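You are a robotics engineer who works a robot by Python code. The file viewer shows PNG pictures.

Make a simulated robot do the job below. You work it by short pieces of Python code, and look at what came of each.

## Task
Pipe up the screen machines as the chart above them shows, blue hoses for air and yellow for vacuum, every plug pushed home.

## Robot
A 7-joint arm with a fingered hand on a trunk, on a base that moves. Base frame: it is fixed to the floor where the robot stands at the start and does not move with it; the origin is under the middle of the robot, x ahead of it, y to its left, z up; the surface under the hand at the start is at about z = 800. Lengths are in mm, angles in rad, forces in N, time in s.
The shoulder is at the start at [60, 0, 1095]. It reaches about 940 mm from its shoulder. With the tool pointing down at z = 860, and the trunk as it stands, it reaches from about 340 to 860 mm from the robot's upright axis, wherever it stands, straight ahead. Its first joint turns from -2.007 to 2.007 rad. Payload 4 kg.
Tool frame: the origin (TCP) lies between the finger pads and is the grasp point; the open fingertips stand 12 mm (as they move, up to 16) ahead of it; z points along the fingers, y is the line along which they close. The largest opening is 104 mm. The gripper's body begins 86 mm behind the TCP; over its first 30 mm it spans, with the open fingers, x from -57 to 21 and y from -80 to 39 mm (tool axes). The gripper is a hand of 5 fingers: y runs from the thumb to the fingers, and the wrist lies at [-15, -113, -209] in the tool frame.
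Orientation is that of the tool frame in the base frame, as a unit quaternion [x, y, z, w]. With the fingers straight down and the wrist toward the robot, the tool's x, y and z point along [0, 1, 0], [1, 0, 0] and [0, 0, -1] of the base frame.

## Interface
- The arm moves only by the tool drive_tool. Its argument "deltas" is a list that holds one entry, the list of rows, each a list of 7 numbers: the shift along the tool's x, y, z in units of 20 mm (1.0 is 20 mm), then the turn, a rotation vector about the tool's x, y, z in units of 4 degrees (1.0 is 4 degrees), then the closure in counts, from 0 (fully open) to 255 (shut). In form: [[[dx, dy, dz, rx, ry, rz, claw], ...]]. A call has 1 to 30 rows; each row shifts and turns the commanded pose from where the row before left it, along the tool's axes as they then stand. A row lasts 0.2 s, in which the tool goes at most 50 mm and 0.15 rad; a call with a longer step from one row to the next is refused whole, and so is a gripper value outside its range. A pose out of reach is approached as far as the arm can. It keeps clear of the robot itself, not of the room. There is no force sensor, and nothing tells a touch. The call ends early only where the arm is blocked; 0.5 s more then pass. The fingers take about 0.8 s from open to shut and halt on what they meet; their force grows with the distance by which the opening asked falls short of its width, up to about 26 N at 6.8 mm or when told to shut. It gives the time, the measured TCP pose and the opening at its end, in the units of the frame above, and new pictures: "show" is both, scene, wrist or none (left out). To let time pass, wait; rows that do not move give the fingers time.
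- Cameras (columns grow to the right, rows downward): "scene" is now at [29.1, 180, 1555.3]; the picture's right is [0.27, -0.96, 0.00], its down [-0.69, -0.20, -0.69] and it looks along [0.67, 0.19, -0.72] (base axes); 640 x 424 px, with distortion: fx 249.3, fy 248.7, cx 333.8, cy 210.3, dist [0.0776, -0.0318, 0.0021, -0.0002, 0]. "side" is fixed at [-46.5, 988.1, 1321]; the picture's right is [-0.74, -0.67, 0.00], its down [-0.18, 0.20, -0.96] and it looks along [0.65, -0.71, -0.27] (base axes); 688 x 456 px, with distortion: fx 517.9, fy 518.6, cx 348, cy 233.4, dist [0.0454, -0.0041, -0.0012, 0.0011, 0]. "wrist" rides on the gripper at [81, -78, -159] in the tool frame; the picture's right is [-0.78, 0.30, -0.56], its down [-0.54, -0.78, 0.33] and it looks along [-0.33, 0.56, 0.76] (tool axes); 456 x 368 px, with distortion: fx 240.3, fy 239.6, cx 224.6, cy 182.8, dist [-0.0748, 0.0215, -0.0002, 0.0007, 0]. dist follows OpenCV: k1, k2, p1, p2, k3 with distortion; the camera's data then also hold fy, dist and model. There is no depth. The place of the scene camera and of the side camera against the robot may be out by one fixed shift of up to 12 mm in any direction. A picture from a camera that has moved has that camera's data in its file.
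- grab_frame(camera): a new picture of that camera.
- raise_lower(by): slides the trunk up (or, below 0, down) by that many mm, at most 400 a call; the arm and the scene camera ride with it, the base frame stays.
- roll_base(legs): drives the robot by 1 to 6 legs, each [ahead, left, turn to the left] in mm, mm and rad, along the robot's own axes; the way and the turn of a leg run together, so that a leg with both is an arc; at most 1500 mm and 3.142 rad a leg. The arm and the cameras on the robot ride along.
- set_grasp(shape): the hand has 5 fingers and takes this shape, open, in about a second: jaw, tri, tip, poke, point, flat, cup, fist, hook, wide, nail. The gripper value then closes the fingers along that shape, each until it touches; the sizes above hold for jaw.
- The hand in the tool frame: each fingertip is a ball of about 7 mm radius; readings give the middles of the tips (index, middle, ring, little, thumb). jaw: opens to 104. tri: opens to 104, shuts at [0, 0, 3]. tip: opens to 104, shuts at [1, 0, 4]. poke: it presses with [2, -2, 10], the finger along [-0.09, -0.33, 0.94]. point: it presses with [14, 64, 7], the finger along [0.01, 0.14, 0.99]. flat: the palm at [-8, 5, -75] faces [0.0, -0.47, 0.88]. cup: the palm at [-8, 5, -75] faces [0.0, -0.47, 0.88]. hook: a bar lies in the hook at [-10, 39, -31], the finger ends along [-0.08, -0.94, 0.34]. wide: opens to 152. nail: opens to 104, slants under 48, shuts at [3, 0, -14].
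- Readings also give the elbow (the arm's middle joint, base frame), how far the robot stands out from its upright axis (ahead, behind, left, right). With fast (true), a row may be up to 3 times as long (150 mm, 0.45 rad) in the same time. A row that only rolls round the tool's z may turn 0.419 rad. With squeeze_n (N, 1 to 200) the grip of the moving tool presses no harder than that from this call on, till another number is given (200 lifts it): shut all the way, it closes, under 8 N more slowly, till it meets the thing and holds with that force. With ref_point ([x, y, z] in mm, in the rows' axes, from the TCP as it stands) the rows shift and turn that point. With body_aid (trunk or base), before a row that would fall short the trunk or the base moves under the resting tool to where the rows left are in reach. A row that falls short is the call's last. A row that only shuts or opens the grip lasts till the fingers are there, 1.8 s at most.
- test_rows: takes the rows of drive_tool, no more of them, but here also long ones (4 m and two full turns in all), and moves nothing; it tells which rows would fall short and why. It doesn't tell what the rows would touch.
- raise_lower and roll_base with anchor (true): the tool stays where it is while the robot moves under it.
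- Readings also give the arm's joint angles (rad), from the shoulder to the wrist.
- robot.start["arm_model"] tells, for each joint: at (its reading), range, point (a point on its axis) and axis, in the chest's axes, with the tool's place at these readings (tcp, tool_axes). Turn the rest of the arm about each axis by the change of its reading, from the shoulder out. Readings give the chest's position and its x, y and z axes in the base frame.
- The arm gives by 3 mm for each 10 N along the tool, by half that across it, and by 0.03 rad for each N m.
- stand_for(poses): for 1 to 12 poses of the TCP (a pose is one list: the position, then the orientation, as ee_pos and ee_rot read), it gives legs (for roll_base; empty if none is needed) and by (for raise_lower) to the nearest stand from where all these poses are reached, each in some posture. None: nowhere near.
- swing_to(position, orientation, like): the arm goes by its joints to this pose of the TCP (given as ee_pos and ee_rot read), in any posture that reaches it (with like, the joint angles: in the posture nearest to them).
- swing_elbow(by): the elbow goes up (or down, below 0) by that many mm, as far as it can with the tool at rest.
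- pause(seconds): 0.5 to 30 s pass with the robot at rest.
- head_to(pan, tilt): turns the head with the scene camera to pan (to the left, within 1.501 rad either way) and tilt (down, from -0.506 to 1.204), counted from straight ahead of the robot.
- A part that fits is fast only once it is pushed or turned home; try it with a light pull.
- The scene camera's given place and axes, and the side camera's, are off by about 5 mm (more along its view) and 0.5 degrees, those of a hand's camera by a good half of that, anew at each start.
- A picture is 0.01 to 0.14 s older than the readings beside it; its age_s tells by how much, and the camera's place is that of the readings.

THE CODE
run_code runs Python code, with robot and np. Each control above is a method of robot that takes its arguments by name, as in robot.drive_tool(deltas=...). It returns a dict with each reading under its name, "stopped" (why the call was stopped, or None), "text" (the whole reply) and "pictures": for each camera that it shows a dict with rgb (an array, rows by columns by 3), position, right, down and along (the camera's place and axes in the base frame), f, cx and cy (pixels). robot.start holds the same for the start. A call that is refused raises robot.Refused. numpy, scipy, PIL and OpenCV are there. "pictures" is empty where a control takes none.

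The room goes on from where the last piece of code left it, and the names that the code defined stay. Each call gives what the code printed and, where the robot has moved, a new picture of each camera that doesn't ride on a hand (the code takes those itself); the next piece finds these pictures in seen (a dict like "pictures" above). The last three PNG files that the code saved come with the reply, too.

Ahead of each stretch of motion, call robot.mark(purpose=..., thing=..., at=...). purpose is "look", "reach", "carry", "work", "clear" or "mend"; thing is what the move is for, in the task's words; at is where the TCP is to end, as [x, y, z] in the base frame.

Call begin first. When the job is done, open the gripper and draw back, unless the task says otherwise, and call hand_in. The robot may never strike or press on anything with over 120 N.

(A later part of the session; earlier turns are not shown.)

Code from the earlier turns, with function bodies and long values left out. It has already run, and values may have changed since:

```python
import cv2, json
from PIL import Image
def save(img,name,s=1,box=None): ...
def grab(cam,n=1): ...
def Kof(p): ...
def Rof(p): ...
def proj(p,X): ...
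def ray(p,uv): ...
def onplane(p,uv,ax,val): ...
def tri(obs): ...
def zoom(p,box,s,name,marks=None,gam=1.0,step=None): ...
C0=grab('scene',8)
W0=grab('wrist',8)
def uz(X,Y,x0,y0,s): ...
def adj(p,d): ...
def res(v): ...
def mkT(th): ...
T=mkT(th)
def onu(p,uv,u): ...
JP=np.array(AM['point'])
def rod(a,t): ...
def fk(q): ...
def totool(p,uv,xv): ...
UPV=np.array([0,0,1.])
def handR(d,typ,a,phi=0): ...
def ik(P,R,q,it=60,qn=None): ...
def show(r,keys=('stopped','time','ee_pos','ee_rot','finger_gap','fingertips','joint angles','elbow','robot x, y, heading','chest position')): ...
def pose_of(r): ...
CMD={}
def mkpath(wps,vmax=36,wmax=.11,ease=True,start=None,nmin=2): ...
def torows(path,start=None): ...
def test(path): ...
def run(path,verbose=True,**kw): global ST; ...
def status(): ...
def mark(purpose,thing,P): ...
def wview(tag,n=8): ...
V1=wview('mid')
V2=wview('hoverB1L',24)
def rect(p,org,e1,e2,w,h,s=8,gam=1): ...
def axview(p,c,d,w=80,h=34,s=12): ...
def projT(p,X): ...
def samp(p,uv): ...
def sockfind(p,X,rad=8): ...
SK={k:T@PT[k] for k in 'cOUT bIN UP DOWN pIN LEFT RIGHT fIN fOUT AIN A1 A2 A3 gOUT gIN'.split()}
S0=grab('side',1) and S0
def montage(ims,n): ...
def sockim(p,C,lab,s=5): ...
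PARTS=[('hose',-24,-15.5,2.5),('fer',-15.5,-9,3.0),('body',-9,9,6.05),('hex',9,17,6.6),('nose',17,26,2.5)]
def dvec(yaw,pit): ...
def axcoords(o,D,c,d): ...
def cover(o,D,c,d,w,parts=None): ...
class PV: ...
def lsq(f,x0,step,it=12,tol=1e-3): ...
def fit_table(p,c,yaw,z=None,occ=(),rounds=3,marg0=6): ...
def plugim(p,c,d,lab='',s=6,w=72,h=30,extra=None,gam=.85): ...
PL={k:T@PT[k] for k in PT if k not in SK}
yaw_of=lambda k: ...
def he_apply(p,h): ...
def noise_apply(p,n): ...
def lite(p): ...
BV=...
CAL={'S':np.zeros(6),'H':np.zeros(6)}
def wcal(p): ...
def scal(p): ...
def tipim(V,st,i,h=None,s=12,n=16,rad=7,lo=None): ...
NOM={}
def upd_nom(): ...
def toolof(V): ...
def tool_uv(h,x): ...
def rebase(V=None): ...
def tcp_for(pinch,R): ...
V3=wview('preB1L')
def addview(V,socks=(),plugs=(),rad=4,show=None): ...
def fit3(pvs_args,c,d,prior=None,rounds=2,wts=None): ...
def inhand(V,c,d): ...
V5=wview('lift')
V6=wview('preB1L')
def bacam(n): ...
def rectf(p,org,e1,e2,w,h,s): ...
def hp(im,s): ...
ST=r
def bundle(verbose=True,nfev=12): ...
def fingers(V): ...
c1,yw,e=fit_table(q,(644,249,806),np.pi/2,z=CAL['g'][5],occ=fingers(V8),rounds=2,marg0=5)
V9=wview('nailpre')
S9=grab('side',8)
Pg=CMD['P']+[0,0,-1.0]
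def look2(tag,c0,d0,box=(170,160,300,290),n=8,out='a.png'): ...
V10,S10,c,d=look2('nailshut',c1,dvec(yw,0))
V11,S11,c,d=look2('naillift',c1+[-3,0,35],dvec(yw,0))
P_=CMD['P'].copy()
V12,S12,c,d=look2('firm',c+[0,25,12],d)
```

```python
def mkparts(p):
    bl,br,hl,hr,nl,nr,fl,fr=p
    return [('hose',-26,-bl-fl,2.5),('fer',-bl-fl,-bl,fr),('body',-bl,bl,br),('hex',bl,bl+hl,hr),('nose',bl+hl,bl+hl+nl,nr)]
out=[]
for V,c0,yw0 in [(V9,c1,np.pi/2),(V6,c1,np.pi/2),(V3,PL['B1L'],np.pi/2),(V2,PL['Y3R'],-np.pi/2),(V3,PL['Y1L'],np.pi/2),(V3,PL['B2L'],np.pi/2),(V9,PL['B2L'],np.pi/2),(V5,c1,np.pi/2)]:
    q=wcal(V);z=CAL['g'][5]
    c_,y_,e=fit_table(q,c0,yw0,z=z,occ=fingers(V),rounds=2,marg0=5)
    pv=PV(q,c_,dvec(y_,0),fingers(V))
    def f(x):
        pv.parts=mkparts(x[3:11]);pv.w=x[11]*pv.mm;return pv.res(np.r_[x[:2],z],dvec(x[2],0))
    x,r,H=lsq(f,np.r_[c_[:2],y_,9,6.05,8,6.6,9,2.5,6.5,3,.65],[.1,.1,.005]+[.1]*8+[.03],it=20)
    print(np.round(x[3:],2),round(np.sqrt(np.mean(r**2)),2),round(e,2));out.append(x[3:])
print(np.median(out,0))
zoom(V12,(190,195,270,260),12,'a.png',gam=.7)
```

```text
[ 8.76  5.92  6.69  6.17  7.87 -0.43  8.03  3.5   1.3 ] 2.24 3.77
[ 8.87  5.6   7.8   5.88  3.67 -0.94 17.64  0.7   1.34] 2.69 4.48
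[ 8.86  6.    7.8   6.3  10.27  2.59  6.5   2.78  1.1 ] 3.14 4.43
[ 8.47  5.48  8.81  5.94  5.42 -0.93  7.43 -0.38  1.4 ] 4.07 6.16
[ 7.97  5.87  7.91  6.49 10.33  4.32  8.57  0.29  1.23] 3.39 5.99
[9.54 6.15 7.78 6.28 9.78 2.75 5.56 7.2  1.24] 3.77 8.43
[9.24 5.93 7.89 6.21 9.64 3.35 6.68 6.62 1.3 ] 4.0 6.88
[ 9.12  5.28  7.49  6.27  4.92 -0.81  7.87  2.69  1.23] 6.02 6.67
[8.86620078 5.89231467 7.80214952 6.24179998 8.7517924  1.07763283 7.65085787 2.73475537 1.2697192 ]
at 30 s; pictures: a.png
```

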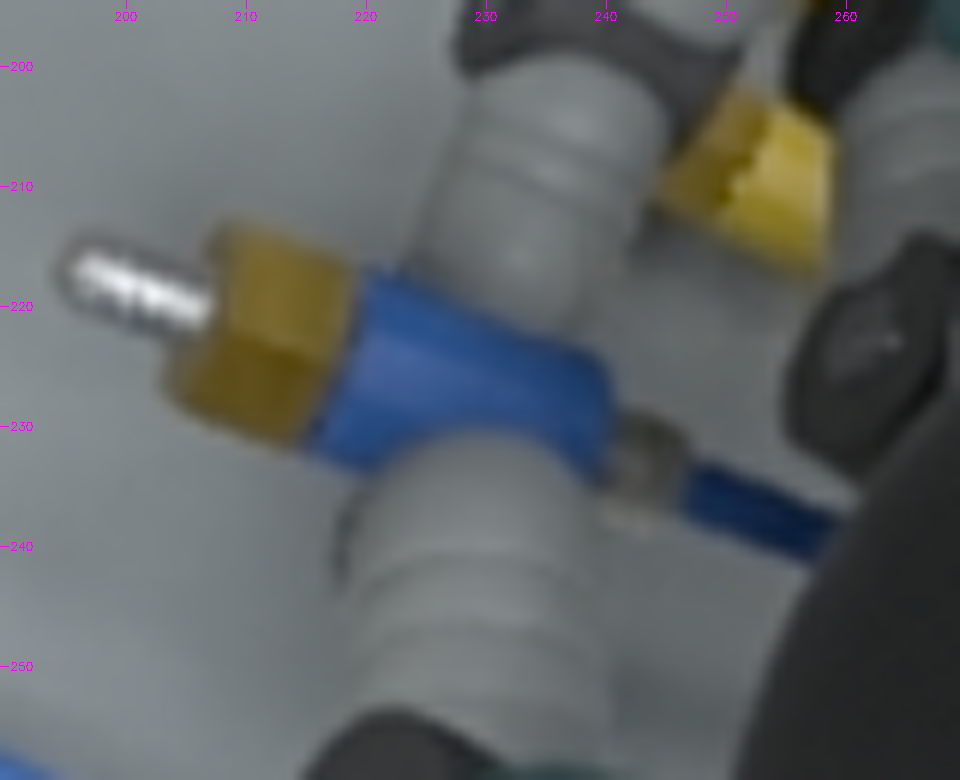

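```python
PARTS[:]=mkparts([8.87,5.9,7.85,6.25,9.3,2.55,6.5,3.0])
SHEX=16.7;STIP=26.0
MO=np.array([[-.5,-.5,1],[.8,-.8,0],[.299,.587,.114]])
class PV:
    def __init__(s,p,c,d,occ=(),sig=.65,smin=-21,smax=29,marg=3.2,parts=None):
        s.p=p;s.o=T@p['position'];s.parts=parts
        uv=projT(p,[c+d*smin,c+d*smax]);dist=np.linalg.norm(c-s.o);s.mm=dist/p['f']*max(((c-s.o)@(T@p['along']))/dist,.6)**1.2
        m=int(14/s.mm)+3;H,Wd=p['rgb'].shape[:2]
        x0,y0=np.maximum(uv.min(0).astype(int)-m,0);x1,y1=np.minimum(uv.max(0).astype(int)+m,[Wd-1,H-1])
        xs,ys=np.meshgrid(np.arange(x0,x1+1),np.arange(y0,y1+1));px=np.c_[xs.ravel(),ys.ravel()]
        D=ray(p,px)@T.T;rho,sc,sn,cs=axcoords(s.o,D,c,d);ex=6.6*np.abs(cs)/sn
        k=(np.abs(rho)<np.where(sc-ex>19,3.5,6.3)+max(marg,2.2*s.mm))&(sc>smin-ex*.3)&(sc<smax+s.mm+ex*.3)
        for a,b,r in occ:
            a=np.array(a,float);b=np.array(b,float)
            for t in np.linspace(0,1,max(2,int(np.linalg.norm(b-a)/3))):
                w=a+(b-a)*t-s.o;k&=np.linalg.norm(np.cross(D,w),axis=1)>r
        s.px=px[k];s.D=D[k];s.Y=p['rgbf'][s.px[:,1],s.px[:,0]]@MO.T;s.sig=sig;s.box=(x0,y0,x1,y1)
        s.bg=np.c_[np.ones(k.sum()),(s.px-s.px.mean(0))/20]
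        s.ref=p['ref'][s.px[:,1],s.px[:,0]]@MO.T if 'ref' in p else None
        s.wl=.3 if s.mm<1.4 else .45
    def res(s,c,d,model=False):
        parts=s.parts or PARTS;out=[];mod=[]
        for chs,sg,wt in (((0,1),np.hypot(s.sig,1.05),1),((2,),s.sig,s.wl)):
            cov,left,rho,sc=cover(s.o,s.D,c,d,sg*s.mm,parts);B=[left[:,None]*s.bg]
            for (nm,s0,s1,r),a in zip(parts,cov):
                t=np.clip(rho/r,-1,1)
                if nm in('body','hex'): B.append(np.c_[a,a*t,a*t*t] if (s.mm<1.4 and chs==(2,)) else np.c_[a,a*t])
                elif nm in('nose','fer'):
                    if chs==(2,): B.append(np.c_[a,a*t,a*t*t] if s.mm<1.4 else a[:,None])
                else: B.append(a[:,None])
            B0=np.hstack(B)
            for ch in chs:
                B=B0 if s.ref is None else np.c_[B0,left*(s.ref[:,ch]-s.ref[:,ch].mean())/20]
                co=np.linalg.solve(B.T@B+.01*np.eye(B.shape[1]),B.T@s.Y[:,ch]);out.append((s.Y[:,ch]-B@co)*wt);mod.append(B@co)
        return np.stack(mod,1) if model else np.concatenate(out)
def scal(p,ref=None):
    q=adj(p,CAL['S']);q['ref']=(SREF if ref is None else ref)['rgbf'];return q
SREF=S0
def plugpose_to_tcp(c,R,ch): return np.array(c,float)-R@ch
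CH=np.array([1.8,-3.8,-10.]);DH=np.array([.968,-.03,.25]);DH/=np.linalg.norm(DH)
def Rfor(d,dh,phi=0):
    """tool rotation that makes the in-hand axis dh point along d; pinch axis rolled by phi"""
    d=np.array(d,float)/np.linalg.norm(d);n0=UPV-d*(d@UPV);n0/=np.linalg.norm(n0);r=np.cross(d,n0);ph=np.radians(phi);n=n0*np.cos(ph)+r*np.sin(ph)
    nh=np.array([0,0,-1.]);nh=nh-dh*(nh@dh);nh/=np.linalg.norm(nh)
    return np.stack([d,n,np.cross(d,n)],1)@np.stack([dh,nh,np.cross(dh,nh)],1).T
rebase(V12)
R1=Rfor(dvec(np.radians(70),0),DH);R2=Rfor(dvec(np.radians(32),0),DH)
path=mkpath([(plugpose_to_tcp((648,400,862),R1,CH),R1,255),(plugpose_to_tcp((672,530,853),R2,CH),R2,255)],vmax=26,wmax=.1)
print(len(path),test(path)[:200])
run(path)
V13,S13,c,d=look2('way',np.array([672,530,853.]),dvec(np.radians(32),0))
zoom(V13,(0,0,330,330),3,'b.png')
```

```text
14 every row is in reach
fingertips at the last pose, as now bent (base frame): [[610.0, 606.0, 856.0], [583.0, 598.0, 896.0], [569.0, 588.0, 899.0], [558.0, 582.0, 901.0], [595.0, 620.0, 857.0]]
t 33.8 P [676.4 528.1 842.3] err [ 1.9  0.9 -0.5] roterr [-0.36  0.05 -0.16] gap 0.6 idx [3.7, 6.1, -12.3] th [3.9, -13.5, -13.9] q [-1.31  1.69 -1.23  1.18  0.86  0.85  1.63] elb [ 238.  549. 1166.]
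c [668.8 521.6 843.1] d [ 0.909  0.108 -0.402] sd [0.37 0.42 0.58 0.03 0.03] [9.7, 3.6] inhand [-11.6   1.6  -3.5] [0.715 0.364 0.597] tips [[682.0, 524.0, 855.4], [671.9, 540.9, 857.0]]
at 35 s; pictures: scene, side, a.png, b.png
```

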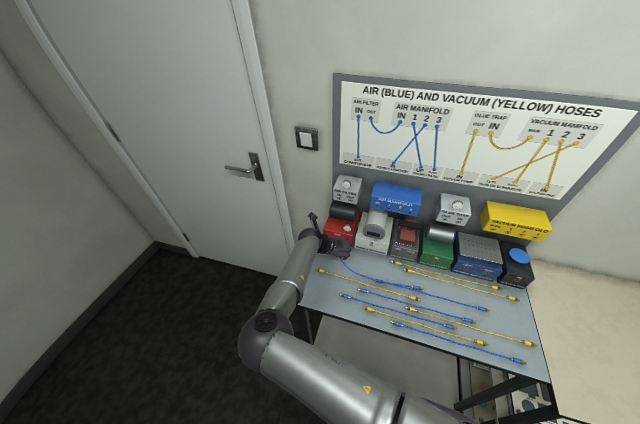

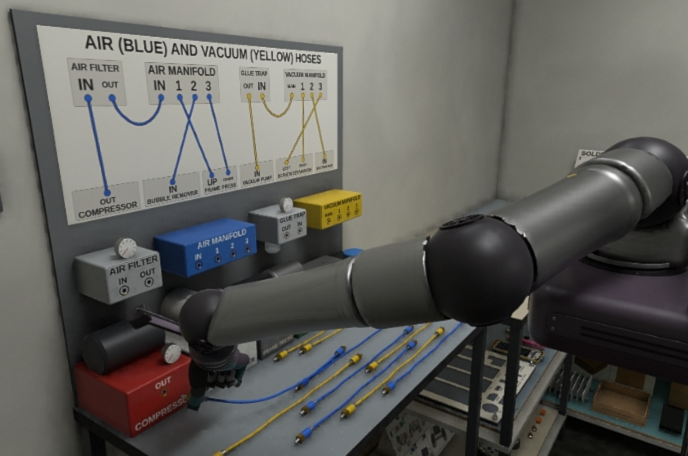

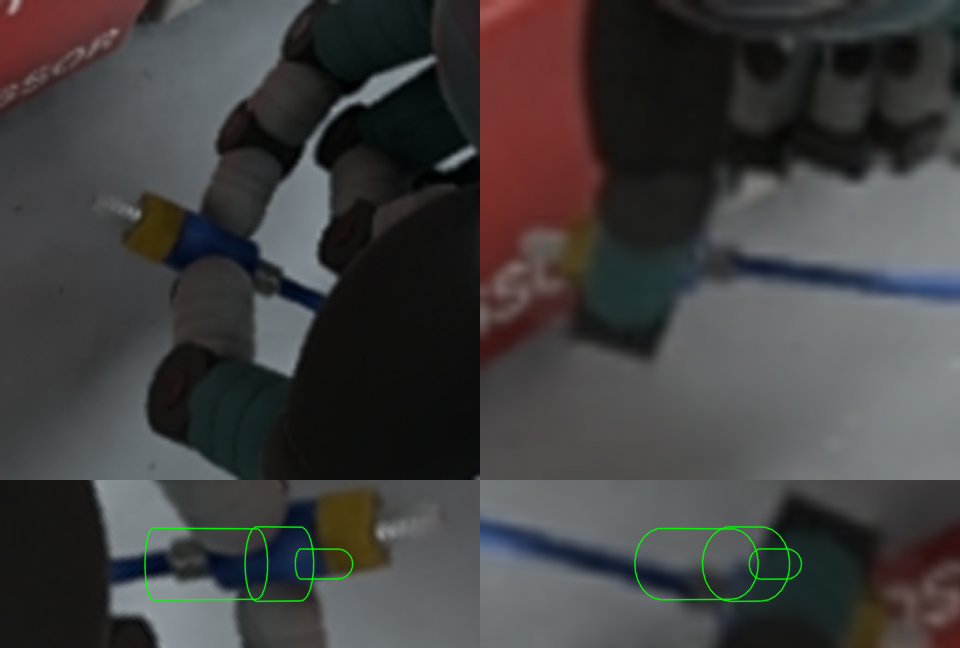

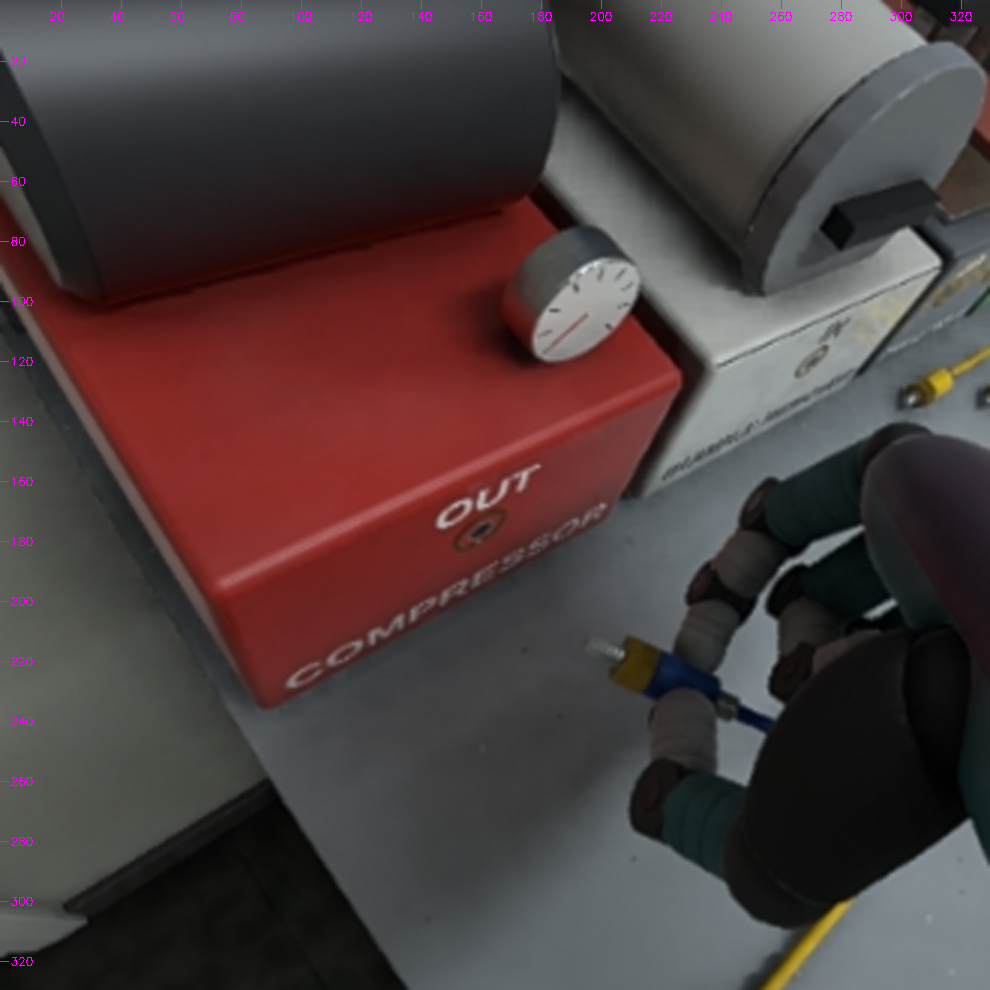

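```python
def fingers(V):
    P,R=toolof(V);ft=np.array(V['st']['fingertips']);i,t=ft[0],ft[4]
    w=lambda x:P+R@np.array(x)
    if V['st']['shape']=='nail':
        ip=t+[2,-24,-6];mc=np.array([5,-44,-55.])
        return [(w(t),w(ip),8.),(w(ip),w(mc),10.5),(w(mc),w([8,-24,-98]),16.),(w(i),w(i+[2,17,-6]),6.8)]
    thb=np.array([8,-24.,-98]);ip=t+(thb-t)*.22+[0,-2,0]
    return [(w(t),w(ip),9.),(w(ip),w(t+(thb-t)*.55+[0,-2,0]),11.),(w(i),w(i+[1,6,-13]),8.)]
def fitW(V,ch,dh,zsig=1.0,psig=.05,rounds=3):
    """wrist-only in-hand fit with priors on depth and pitch"""
    q=wcal(V);P,R=toolof(V);z0=ch[2];dz0=dh[2]
    pr=lambda c,d:[((R.T@(c-P))[2]-z0)/zsig,((R.T@d)[2]-dz0)/psig]
    c,d,sd_,e=fit3([(q,fingers(V))],P+R@ch,R@dh,prior=pr,rounds=rounds)
    return c,d,sd_,e
for V in (V10,V11,V12,V13):
    c,d,sd_,e=fitW(V,CH,DH,5,.3);print(V['tag'],[np.round(a,3) for a in inhand(V,c,d)],np.round(sd_,2),e)
V=V13;q=wcal(V);s_=scal(S13)
c,d,sd_,e=fitW(V,CH,DH)
ims=[plugim(q,c,d,s=6,w=90,h=34),plugim(s_,c,d,s=6,w=90,h=34)]
c2,d2,sd_,e=fit3([(q,fingers(V)),(s_,fingers(V))],c,d);print(c2,d2,[np.round(a,3) for a in inhand(V,c2,d2)],np.round(sd_,2),e)
ims+=[plugim(q,c2,d2,s=6,w=90,h=34),plugim(s_,c2,d2,s=6,w=90,h=34)]
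Image.fromarray(montage(ims,2)).save('a.png')
addview(V13,['cOUT','bIN'],[],show='b.png')
zoom(S13,(150,300,430,456),4,'c.png',gam=.8)
```

```text
nailshut [array([ 1.482, -2.965, -7.035]), array([ 0.939, -0.03 ,  0.343])] [0.47 0.19 0.93 0.01 0.01] [4.2]
naillift [array([ 0.75 , -2.458, -5.113]), array([0.945, 0.021, 0.326])] [0.4  0.15 0.78 0.01 0.01] [3.5]
firm [array([ 0.875, -1.218, -4.145]), array([ 0.955, -0.061,  0.289])] [0.34 0.15 0.68 0.01 0.01] [3.3]
way [array([ 2.113, -2.065, -5.309]), array([0.968, 0.011, 0.25 ])] [0.09 0.42 0.82 0.01 0.01] [2.4]
[677.880672   532.61016544 851.09469641] [0.86943219 0.49403915 0.00360329] [array([ 3.385, -3.375, -7.912]), array([0.97 , 0.01 , 0.244])] [0.07 0.2  0.37 0.01 0.01] [2.5, 3.0]
at 35 s; pictures: a.png, b.png, c.png
```

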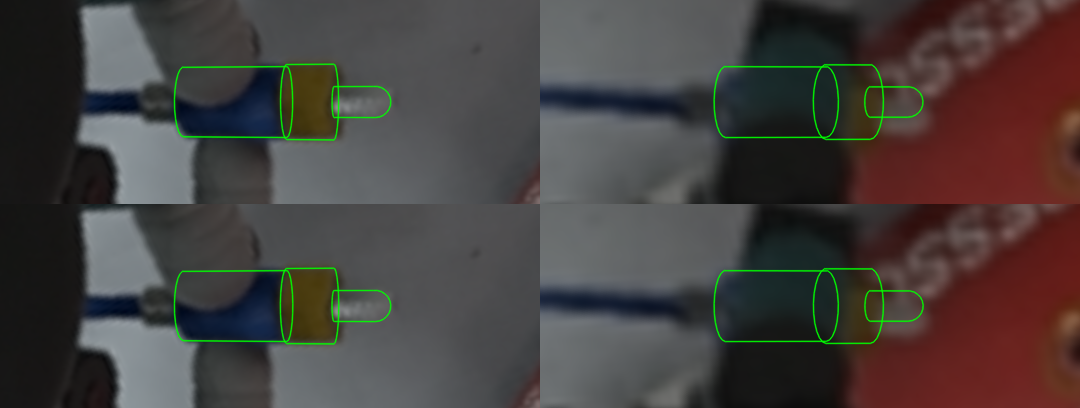

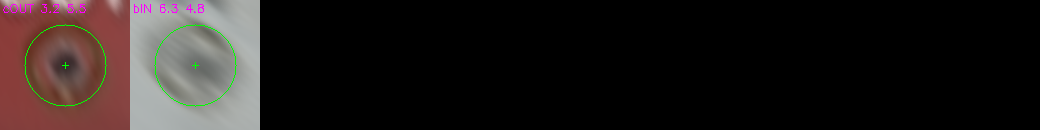

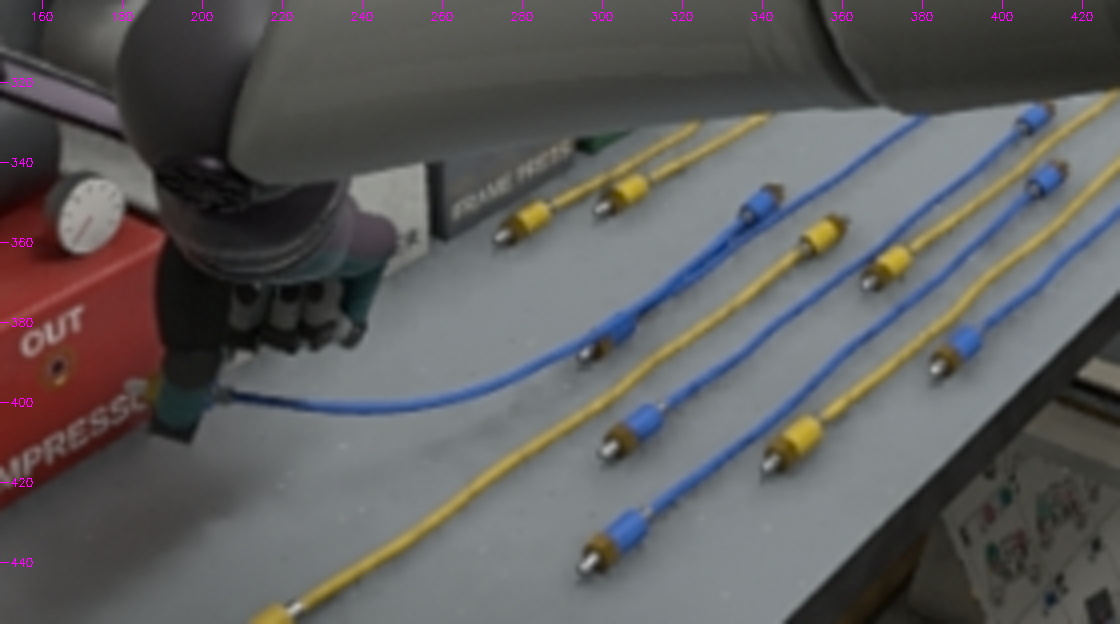

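```python
del BV[list(BV)[-1]]['obs']['bIN']
uvb=uz(811,361,0,0,3);BV[list(BV)[-1]]['obs']['bIN']=(uvb,.4)
c_,y_,e=fit_table(wcal(V13),PL['Y1L'],np.pi/2,z=CAL['g'][5],rounds=3);BV[list(BV)[-1]]['obs']['Y1L']=(projT(wcal(V13),c_)[0],.35);print(c_,PL['Y1L'])
bundle()
print(SK['cOUT'])
S13=grab('side',12)
q=wcal(V13);s_=scal(S13)
c2,d2,sd_,e=fit3([(q,fingers(V13)),(s_,fingers(V13))],c2,d2);print(c2,d2,[np.round(a,3) for a in inhand(V13,c2,d2)],np.round(sd_,2),e)
box=(172,380,232,415)
mk=projT(s_,[c2+d2*t for t in(-15,-9,9,16.7,26)])
zoom(S13,box,16,'a.png',marks=mk,gam=.7);zoom(S0,box,16,'b.png',gam=.7)
Image.fromarray(np.vstack([np.array(Image.open('a.png')),np.array(Image.open('b.png'))])).save('b.png')
import os;os.remove('a.png')
```

```text
[717.49641583 294.23971731 806.28335979] [715.66343309 292.71137063 806.28553711]
rms 0.41 S [-5.8251  3.14   10.4157  0.0006  0.0075 -0.0032] H [-2.7221 -0.2234 -0.1542  0.004  -0.0019  0.0043] +- [0.66 0.62 1.14] g [ 739.75  849.58  799.83 1015.28    1.11  805.84]
preB1L_4 [ 0.5972 -0.1459  0.5592  0.0002 -0.0005  0.0002]
way_5 [-0.5585 -0.3658 -0.1905 -0.0001  0.0001 -0.0002]
{}
[740.11488927 549.06366003 849.60598461]
[677.79575541 532.31484154 851.25429067] [0.86911454 0.49450392 0.01028491] [array([ 3.209, -3.162, -8.122]), array([0.971, 0.009, 0.238])] [0.07 0.19 0.35 0.01 0.01] [2.6, 2.7]
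at 35 s; pictures: b.png
```

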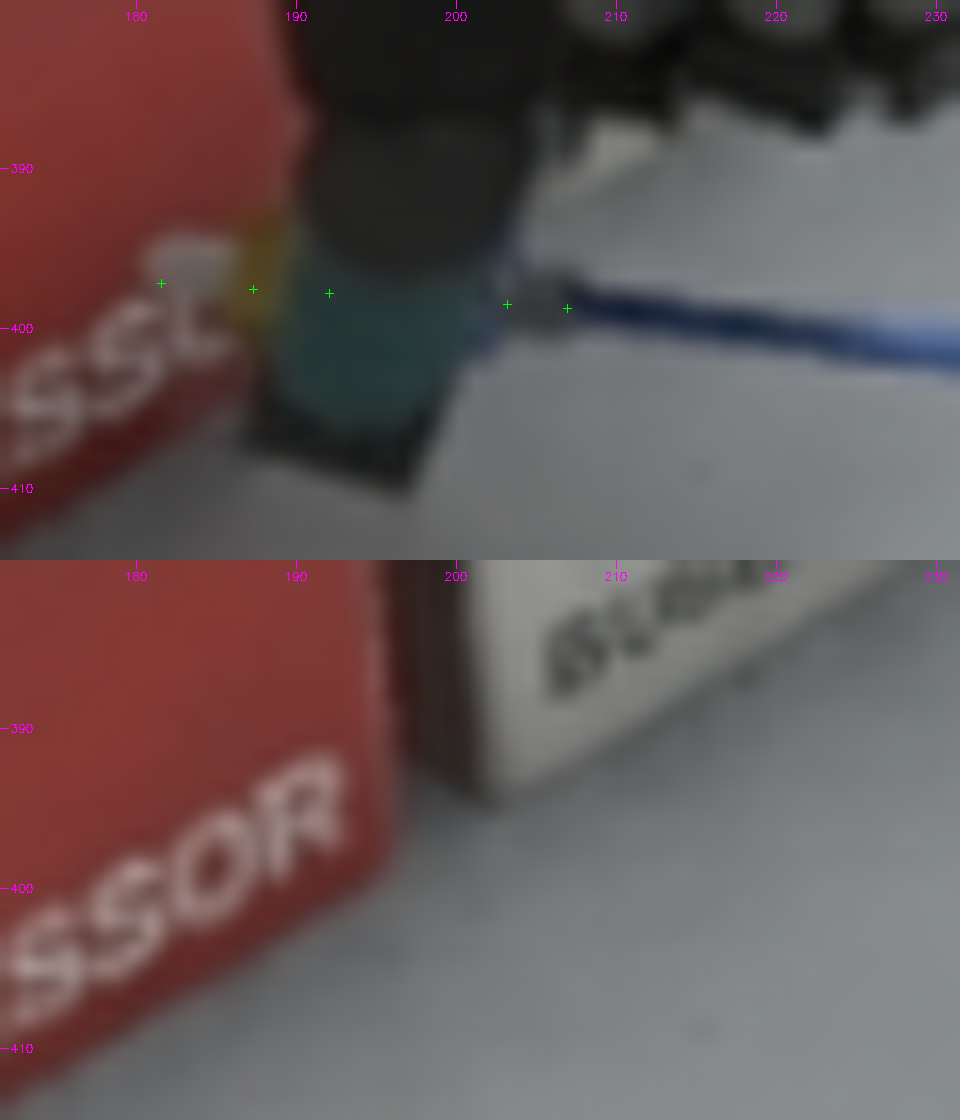

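```python
def fit3(pvs_args,c,d,prior=None,rounds=3,sig0=1.2):
    x=np.r_[c,np.arctan2(d[1],d[0]),np.arcsin(d[2])]
    for i in range(rounds):
        last=i>0 or rounds==1;c0,d0=x[:3].copy(),dvec(*x[3:])
        pvs=[PV(p,c0,d0,occ,sig=.65 if last else sig0,marg=3.2 if last else 5) for p,occ in pvs_args]
        fr=[]
        for pv in pvs:
            v=c0+d0*8-pv.o;v/=np.linalg.norm(v);e2=np.cross(v,d0);e2/=np.linalg.norm(e2);fr.append((v,e2))
        def inpl(c,d,v,e2):
            m=c+d*8-(c0+d0*8);m=m-v*(m@v);dd=d0+e2*((d-d0)@e2);dd/=np.linalg.norm(dd);return c0+d0*8+m-dd*8,dd
        sg=[max(np.sqrt(np.mean(pv.res(c0,d0)**2)),2.5)*3 for pv in pvs]
        def f(x):
            c,d=x[:3],dvec(*x[3:])
            return np.concatenate([pv.res(*inpl(c,d,*F))/s for pv,s,F in zip(pvs,sg,fr)]+([np.ravel(prior(c,d))] if prior else [])+[(c-c0)/8,(d-d0)/.4])
        x,r,H=lsq(f,x,[.1,.1,.1,.005,.005])
    sd_=np.sqrt(np.diag(np.linalg.inv(H+1e-9*np.eye(5))))
    return x[:3],dvec(*x[3:]),sd_,[round(float(np.sqrt(np.mean(pv.res(x[:3],dvec(*x[3:]))**2))),1) for pv in pvs]
def bacam(n,V=None):
    p=he_apply(noise_apply(BV[n]['p'],BV[n]['nz']),CAL['H'])
    return p if V is None else dict(p,rgb=V['rgb'],rgbf=V['rgbf'])
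n13=list(BV)[-1];q=bacam(n13,V13)
c2,d2,sd_,e=fit3([(q,fingers(V13)),(s_,fingers(V13))],c2,d2);print(c2,d2,[np.round(a,3) for a in inhand(noise_apply(V13,BV[n13]['nz']),c2,d2)],np.round(sd_,2),e)
Image.fromarray(np.hstack([plugim(q,c2,d2,s=6,w=90,h=34),plugim(s_,c2,d2,s=6,w=90,h=34)])).save('a.png')
print(projT(s_,[c2+d2*t for t in(-12,13,22,26)]))
```

```text
[677.47451427 533.16798885 852.90759933] [0.84635371 0.52525697 0.08826389] [array([ 4.455, -4.016, -9.705]), array([ 0.987, -0.029,  0.161])] [0.06 0.15 0.27 0.01 0.02] [2.9, 2.4]
[[204.83453354 398.41833926]
 [189.11928455 396.74759897]
 [183.45967945 396.14898044]
 [180.943868   395.88339978]]
at 35 s; pictures: a.png
```

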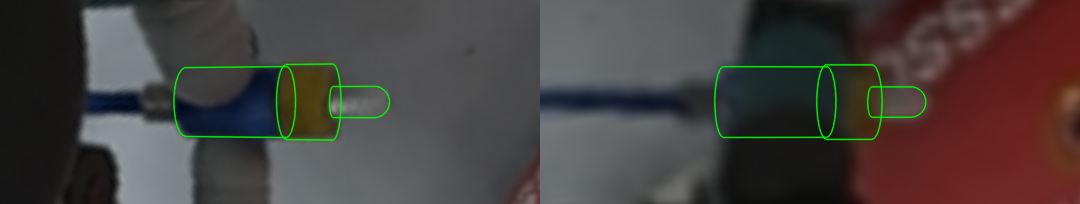

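```python
CH,DH=inhand(noise_apply(V13,BV[n13]['nz']),c2,d2)
Rc=NOM['R'];camc=NOM['t']+Rc.T@CAL['H'][:3]
def cambox(hx=13,hy=13,z0=-26,z1=0): return np.array([camc+Rc.T@[a,b,c_] for a in(-hx,hx) for b in(-hy,hy) for c_ in(z0,z1)])
P,R=toolof(V13)
zoom(S13,(110,280,230,360),8,'a.png',gam=.6,marks=projT(s_,P+cambox()@R.T))
P,R=toolof(W0)
zoom(C0,(185,35,265,100),12,'b.png',gam=.6,marks=projT(C0,P+cambox()@R.T))
P,R=toolof(V9)
zoom(S9,(330,255,420,330),10,'c.png',gam=.6,marks=projT(s_,P+cambox()@R.T))
```

```text
at 35 s; pictures: a.png, b.png, c.png
```

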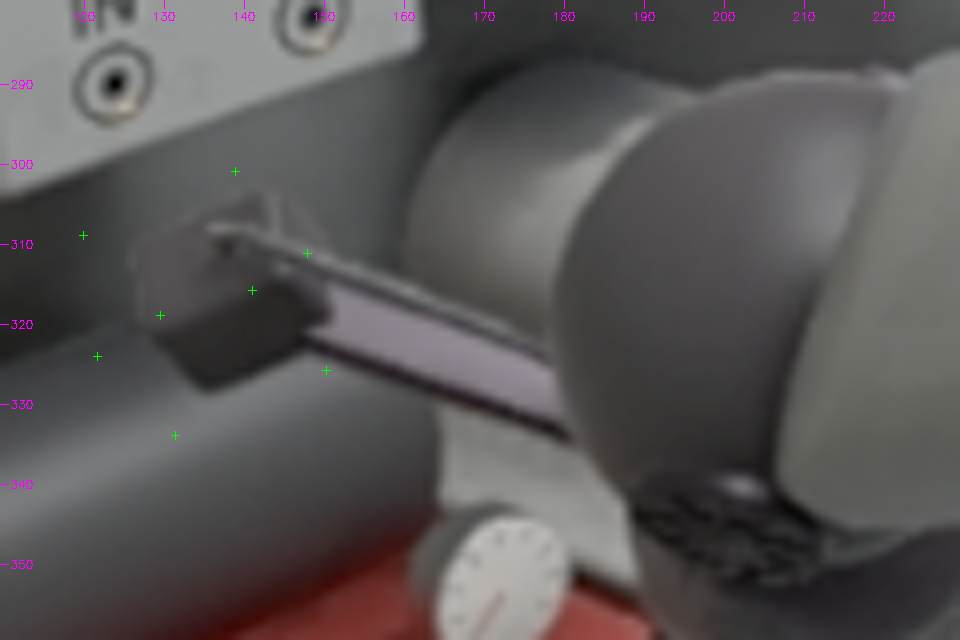

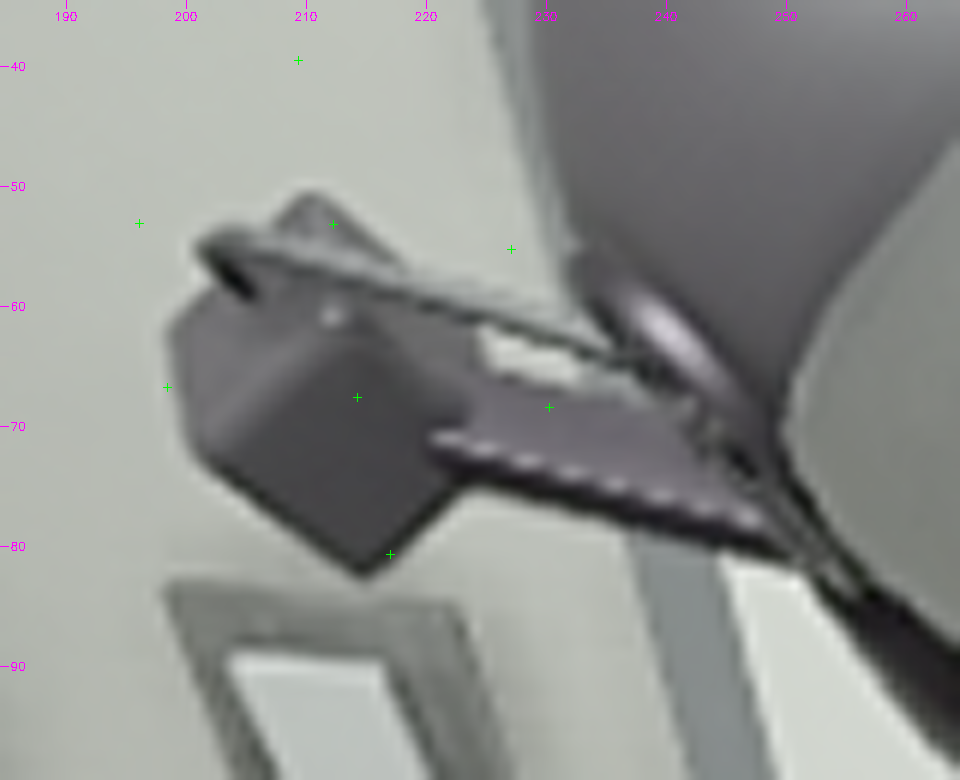

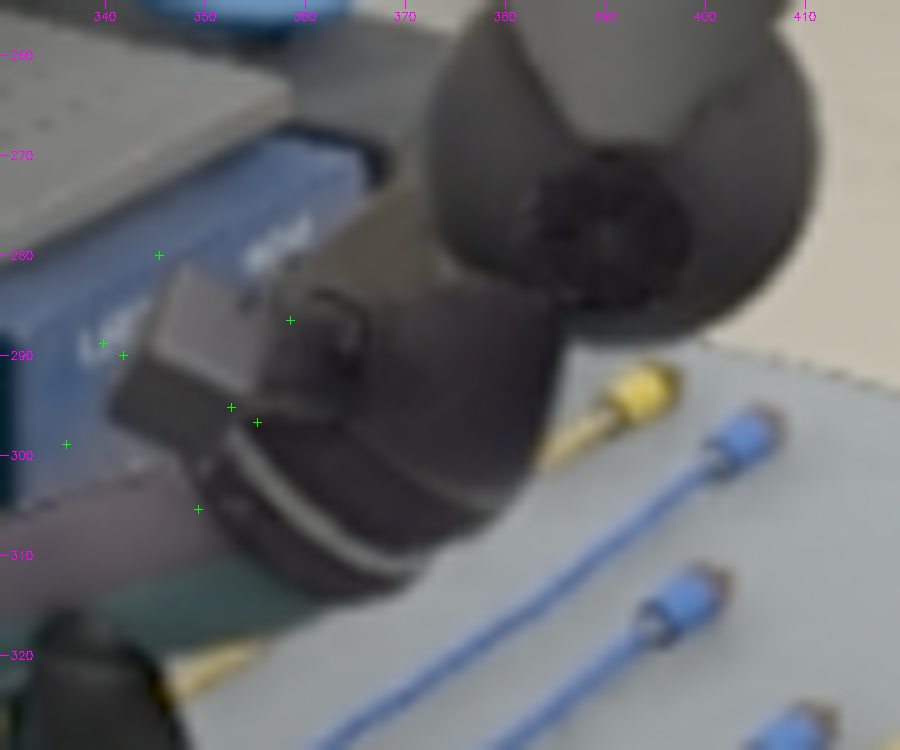

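```python
HS={'thTip':((3,-14,-14),7.5),'thMid':((3,-27,-17),8),'thIP':((4,-39,-20),10),'thMCP':((5,-42,-55),11),'thMeta':((7,-33,-78),16),'thCMC':((8,-24,-98),14),
'iTip':((4,6,-12),7),'iDIP':((6,24,-19),8),'iPIP':((9,38,-40),9),'iMCP':((12,29,-79),11),'mPIP':((-10,38,-35),9),'mDIP':((-10,10,-29),8),'rPIP':((-28,36,-38),9),'rDIP':((-27,8,-35),8),'lPIP':((-45,30,-48),8.5),'lDIP':((-40,8,-45),8),
'palmE':((-46,10,-90),12),'palmE2':((-44,-25,-110),14),'palm':((-12,-5,-102),24),'flange':((-15,-55,-132),38),'neck':((-15,-85,-172),38),'wrist':((-15,-113,-209),45),'cam':(tuple(camc+Rc.T@[0,0,-11]),19),'brk':((55,-78,-162),12)}
ENV={'table':((450,-165,770),(890,615,799.5)),'low':((740,-152,800),(885,611,882)),'tank':((790,490,880),(875,605,955)),'gaugeC':((752,497,880),(772,533,915)),'cyl':((752,360,880),(885,452,962)),'handle':((744,380,900),(752,432,915)),'press':((765,228,880),(870,328,945)),'motor':((780,110,880),(870,212,945)),'plate':((744,-150,880),(880,95,905)),
'filter':((800,492,999),(890,586,1059)),'AM':((800,266,999),(890,441,1059)),'trap':((800,107,999),(890,199,1059)),'VM':((800,-126,999),(890,49,1059)),'g1':((806,520,1059),(826,556,1094)),'g2':((806,134,1059),(826,170,1094)),'panel':((888,-180,800),(900,630,1420))}
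HSP=np.array([v[0] for v in HS.values()],float);HSR=np.array([v[1] for v in HS.values()]);HSN=list(HS)
def clear(P,R,n=3,skip=(),extra=None):
    X=P+HSP@R.T;o=[]
    for k,(lo,hi) in ENV.items():
        if k in skip: continue
        dd=np.linalg.norm(np.maximum(np.maximum(np.array(lo)-X,X-np.array(hi)),0),axis=1)-HSR
        o+=[(round(float(x),1),HSN[i],k) for i,x in enumerate(dd)]
    for k,(pts,r) in (extra or {}).items():
        dd=np.linalg.norm(X[:,None]-pts[None],axis=2).min(1)-HSR-r;o+=[(round(float(x),1),HSN[i],k) for i,x in enumerate(dd)]
    return sorted(o)[:n]
def pathclear(path,n=2,**kw):
    o=[]
    for i,(p,r,g) in enumerate(path): o+=[c+(i,) for c in clear(p,r,1,**kw)]
    return sorted(o)[:n]
SH=T@np.array(ST['chest position'])+np.array([59,-1.5,0])
for phi in(-5,0,5,10,15,20):
    R=Rfor((1,0,0),DH,phi);P=SK['cOUT']-[SHEX-2,0,0]-R@CH
    print(phi,[c for c in clear(P,R,12) if c[1] in('cam','brk','wrist')][:2],clear(P,R,2),np.linalg.norm(P+R@[-15,-113,-209]-SH).round(),np.round(P+R@camc))
print(np.linalg.norm(JP[3]-JP[1]),np.linalg.norm(JP[5]-JP[3]))
```

```text
-5 [] [(5.7, 'thIP', 'low'), (7.3, 'iPIP', 'low')] 722.0 [ 781.  635. 1003.]
0 [(25.7, 'cam', 'filter')] [(5.7, 'thIP', 'low'), (7.2, 'iPIP', 'low')] 709.0 [ 781.  622. 1010.]
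5 [(12.1, 'cam', 'filter')] [(5.7, 'thIP', 'low'), (7.2, 'iPIP', 'low')] 697.0 [ 781.  607. 1015.]
10 [(0.6, 'cam', 'filter')] [(0.6, 'cam', 'filter'), (5.7, 'thIP', 'low')] 684.0 [ 781.  593. 1020.]
15 [(-2.9, 'cam', 'filter'), (23.5, 'cam', 'g1')] [(-2.9, 'cam', 'filter'), (5.7, 'thIP', 'low')] 672.0 [ 781.  578. 1023.]
20 [(-2.9, 'cam', 'filter'), (14.8, 'cam', 'g1')] [(-2.9, 'cam', 'filter'), (5.7, 'thIP', 'low')] 660.0 [ 781.  563. 1025.]
349.9478532581676 350.0724924926265
at 35 s; pictures: none, as the robot has not moved
```

```python
r=robot.roll_base(legs=[[0,160,0]],anchor=True);ST=r;show(r);rebase()
V14=wview('way2');rebase(V14)
addview(V14,['cOUT'],[],rad=6)
n14=list(BV)[-1];BV[n14]['odo']=True
R=Rfor((1,0,0),DH,0);P=SK['cOUT']-[STIP+12,0,0]-R@CH
path=mkpath([(P,R,255)],vmax=14,wmax=.09);print(pathclear(path),test(path)[:100])
run(path)
def look2(tag,ch=None,dh=None,n=8,out='a.png',sock=None,fit=True,ref=None):
    global LV,LS
    V=wview(tag,n);S=grab('side',8);LV,LS=V,S
    return refit(V,S,ch,dh,out,sock,ref)
def refit(V,S,ch=None,dh=None,out='a.png',sock=None,ref=None,q=None):
    ch=CH if ch is None else ch;dh=DH if dh is None else dh
    q=q or wcal(V);s_=scal(S,ref);P,R=toolof(V);ft=np.array(V['st']['fingertips'])[[0,4]]
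    cw,dw,sd_,e=fitW(V,ch,dh,1.,.05)
    z0=ch[2];dz0=dh[2];pr=lambda c,d:[((R.T@(c-P))[2]-z0)/1.5,((R.T@d)[2]-dz0)/.07]
    c,d,sd_,e=fit3([(q,fingers(V)),(s_,fingers(V))],cw,dw,prior=pr,sig0=.8)
    for nm,(c_,d_) in (('wrist',(cw,dw)),('both',(c,d))):
        a,b=inhand(V,c_,d_)
        print(nm,'inhand',np.round(a,1),np.round(b,3),'tip',np.round(c_+d_*STIP-(SK[sock] if sock else 0),1),'yaw,pit',np.round(np.degrees([np.arctan2(d_[1],d_[0]),np.arcsin(d_[2])]),1))
    print('sd',np.round(sd_,2),e,'tips apart',round(np.linalg.norm(ft[0]-ft[1]),1))
    uv=projT(s_,c+d*10)[0].astype(int);x0,y0=max(uv[0]-25,0),min(max(uv[1]-27,0),456-50)
    a=cv2.resize((255*(V['rgbf'][160:280,165:285]/255)**.75).astype(np.uint8),(480,480),interpolation=cv2.INTER_CUBIC)
    b=cv2.resize((255*(S['rgbf'][y0:y0+50,x0:x0+50]/255)**.7).astype(np.uint8),(480,480),interpolation=cv2.INTER_CUBIC)
    ex=None
    if sock:
        an=np.linspace(0,2*np.pi,30);ring=np.c_[0*an,np.cos(an),np.sin(an)];ex=[SK[sock]+8.2*ring,SK[sock]+2.9*ring]
    o=np.hstack([plugim(q,c+d*0,d,s=6,w=80,h=32,extra=ex,gam=.7),plugim(s_,c,d,s=6,w=80,h=32,extra=ex,gam=.7)])
    Image.fromarray(np.vstack([np.hstack([a,b]),o])).save(out)
    return c,d
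c,d=look2('stand',sock='cOUT')
```

```text
{'stopped': None, 'time': 38.7, 'ee_pos': [603.2, 612.5, 842.1], 'ee_rot': [0.939, 0.319, 0.117, -0.042], 'finger_gap': 1.2, 'fingertips': [[5.2, 6.3, -11.8], [-8.8, -2.6, -58.3], [-25.3, -3.8, -65.4], [-36.9, -7.0, -70.4], [3.9, -13.5, -13.9]], 'joint angles': [-1.183, 1.539, -1.042, 1.567, 0.988, 0.45, 1.194], 'elbow': [186.2, 725.8, 1220.4], 'robot x, y, heading': [41.5, 380.8, 0.136], 'chest position': [41.9, 385.3, 1208.7]}
[(29.0, 'thIP', 'low', 8), (30.7, 'iPIP', 'low', 7)] every row is in reach
fingertips at the last pose, as now bent (base frame): [[628.0, 623.0, 852.0],
t 42.6 P [699.  544.8 840.8] err [-0.1 -0.4  1.5] roterr [ 0.06 -0.06  0.17] gap 1.2 idx [5.2, 6.3, -11.8] th [3.9, -13.5, -13.9] q [-1.03  1.69 -1.24  1.08  0.82  1.15  1.87] elb [ 322.  671. 1165.]
wrist inhand [ 4.6 -4.8 -9.9] [ 0.985 -0.063  0.159] tip [-12.    0.7   0.3] yaw,pit [2.2 0. ]
both inhand [ 4.9 -4.7 -9.6] [ 0.991 -0.093  0.093] tip [-11.7   1.4   1.8] yaw,pit [3.9 3.9]
sd [0.1  0.17 0.27 0.01 0.03] [6.1, 3.3] tips apart 20.0
at 50 s; pictures: scene, side, a.png
```

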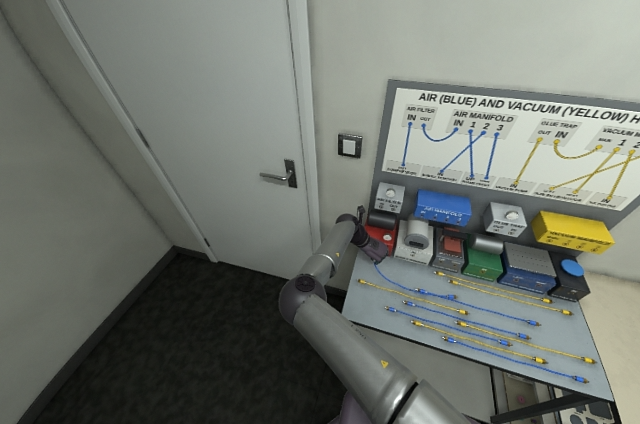

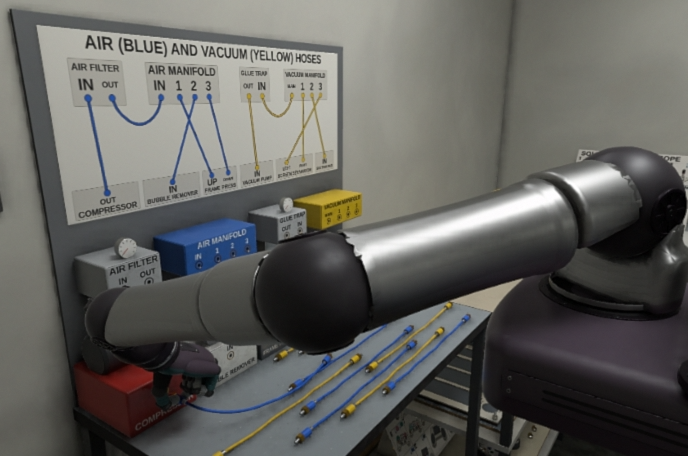

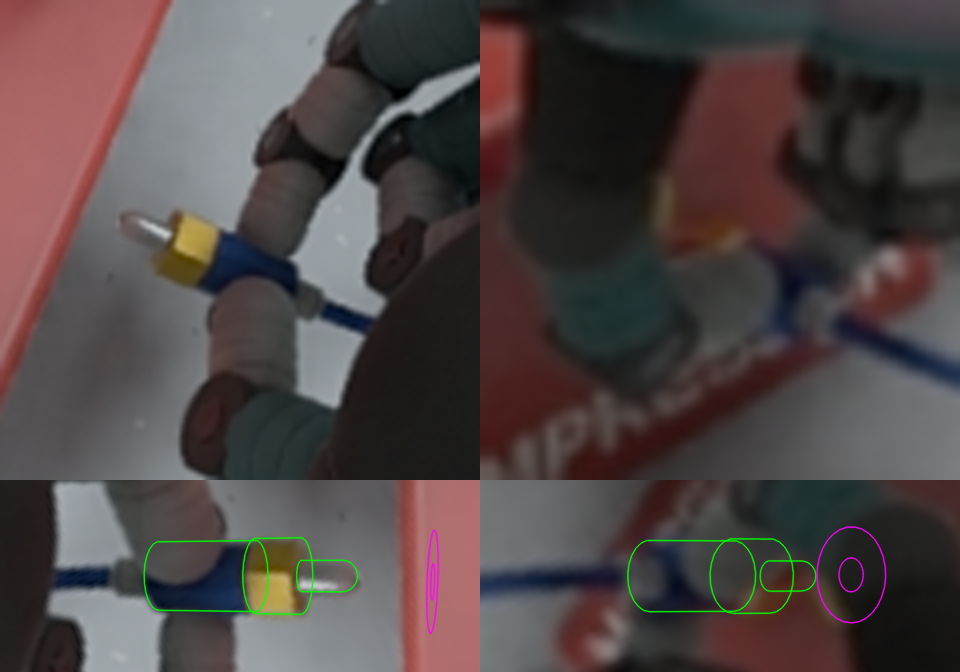

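```python
V15=LV
for V in (V13,V14):
    q=wcal(V);uv,C,_=sockfind(q,SK['cOUT'],6);print(V['tag'],'socket resid px',np.round(uv-projT(q,SK['cOUT'])[0],2),np.round(C-SK['cOUT'],1),np.round(toolof(V)[0],1))
ZT=799.5
ims=[]
for p in (bacam('V1',V1),bacam(n13,V13),wcal(V14),wcal(V15)):
    ims.append(np.clip(128+10*hp(rectf(p,(670,540,ZT),(0,-1,0),(-1,0,0),170,150,3),3),0,255).astype(np.uint8))
Image.fromarray(montage(ims,2)).save('b.png')
zoom(V15,(0,0,456,368),2,'a.png',gam=.75,step=50)
```

```text
way socket resid px [-0.77 -0.54] [0.  1.  1.8] [678.4 529.  842.6]
way2 socket resid px [2.1  1.33] [ 0.  -2.7 -4.6] [676.6 531.  842.5]
at 50 s; pictures: b.png, a.png
```

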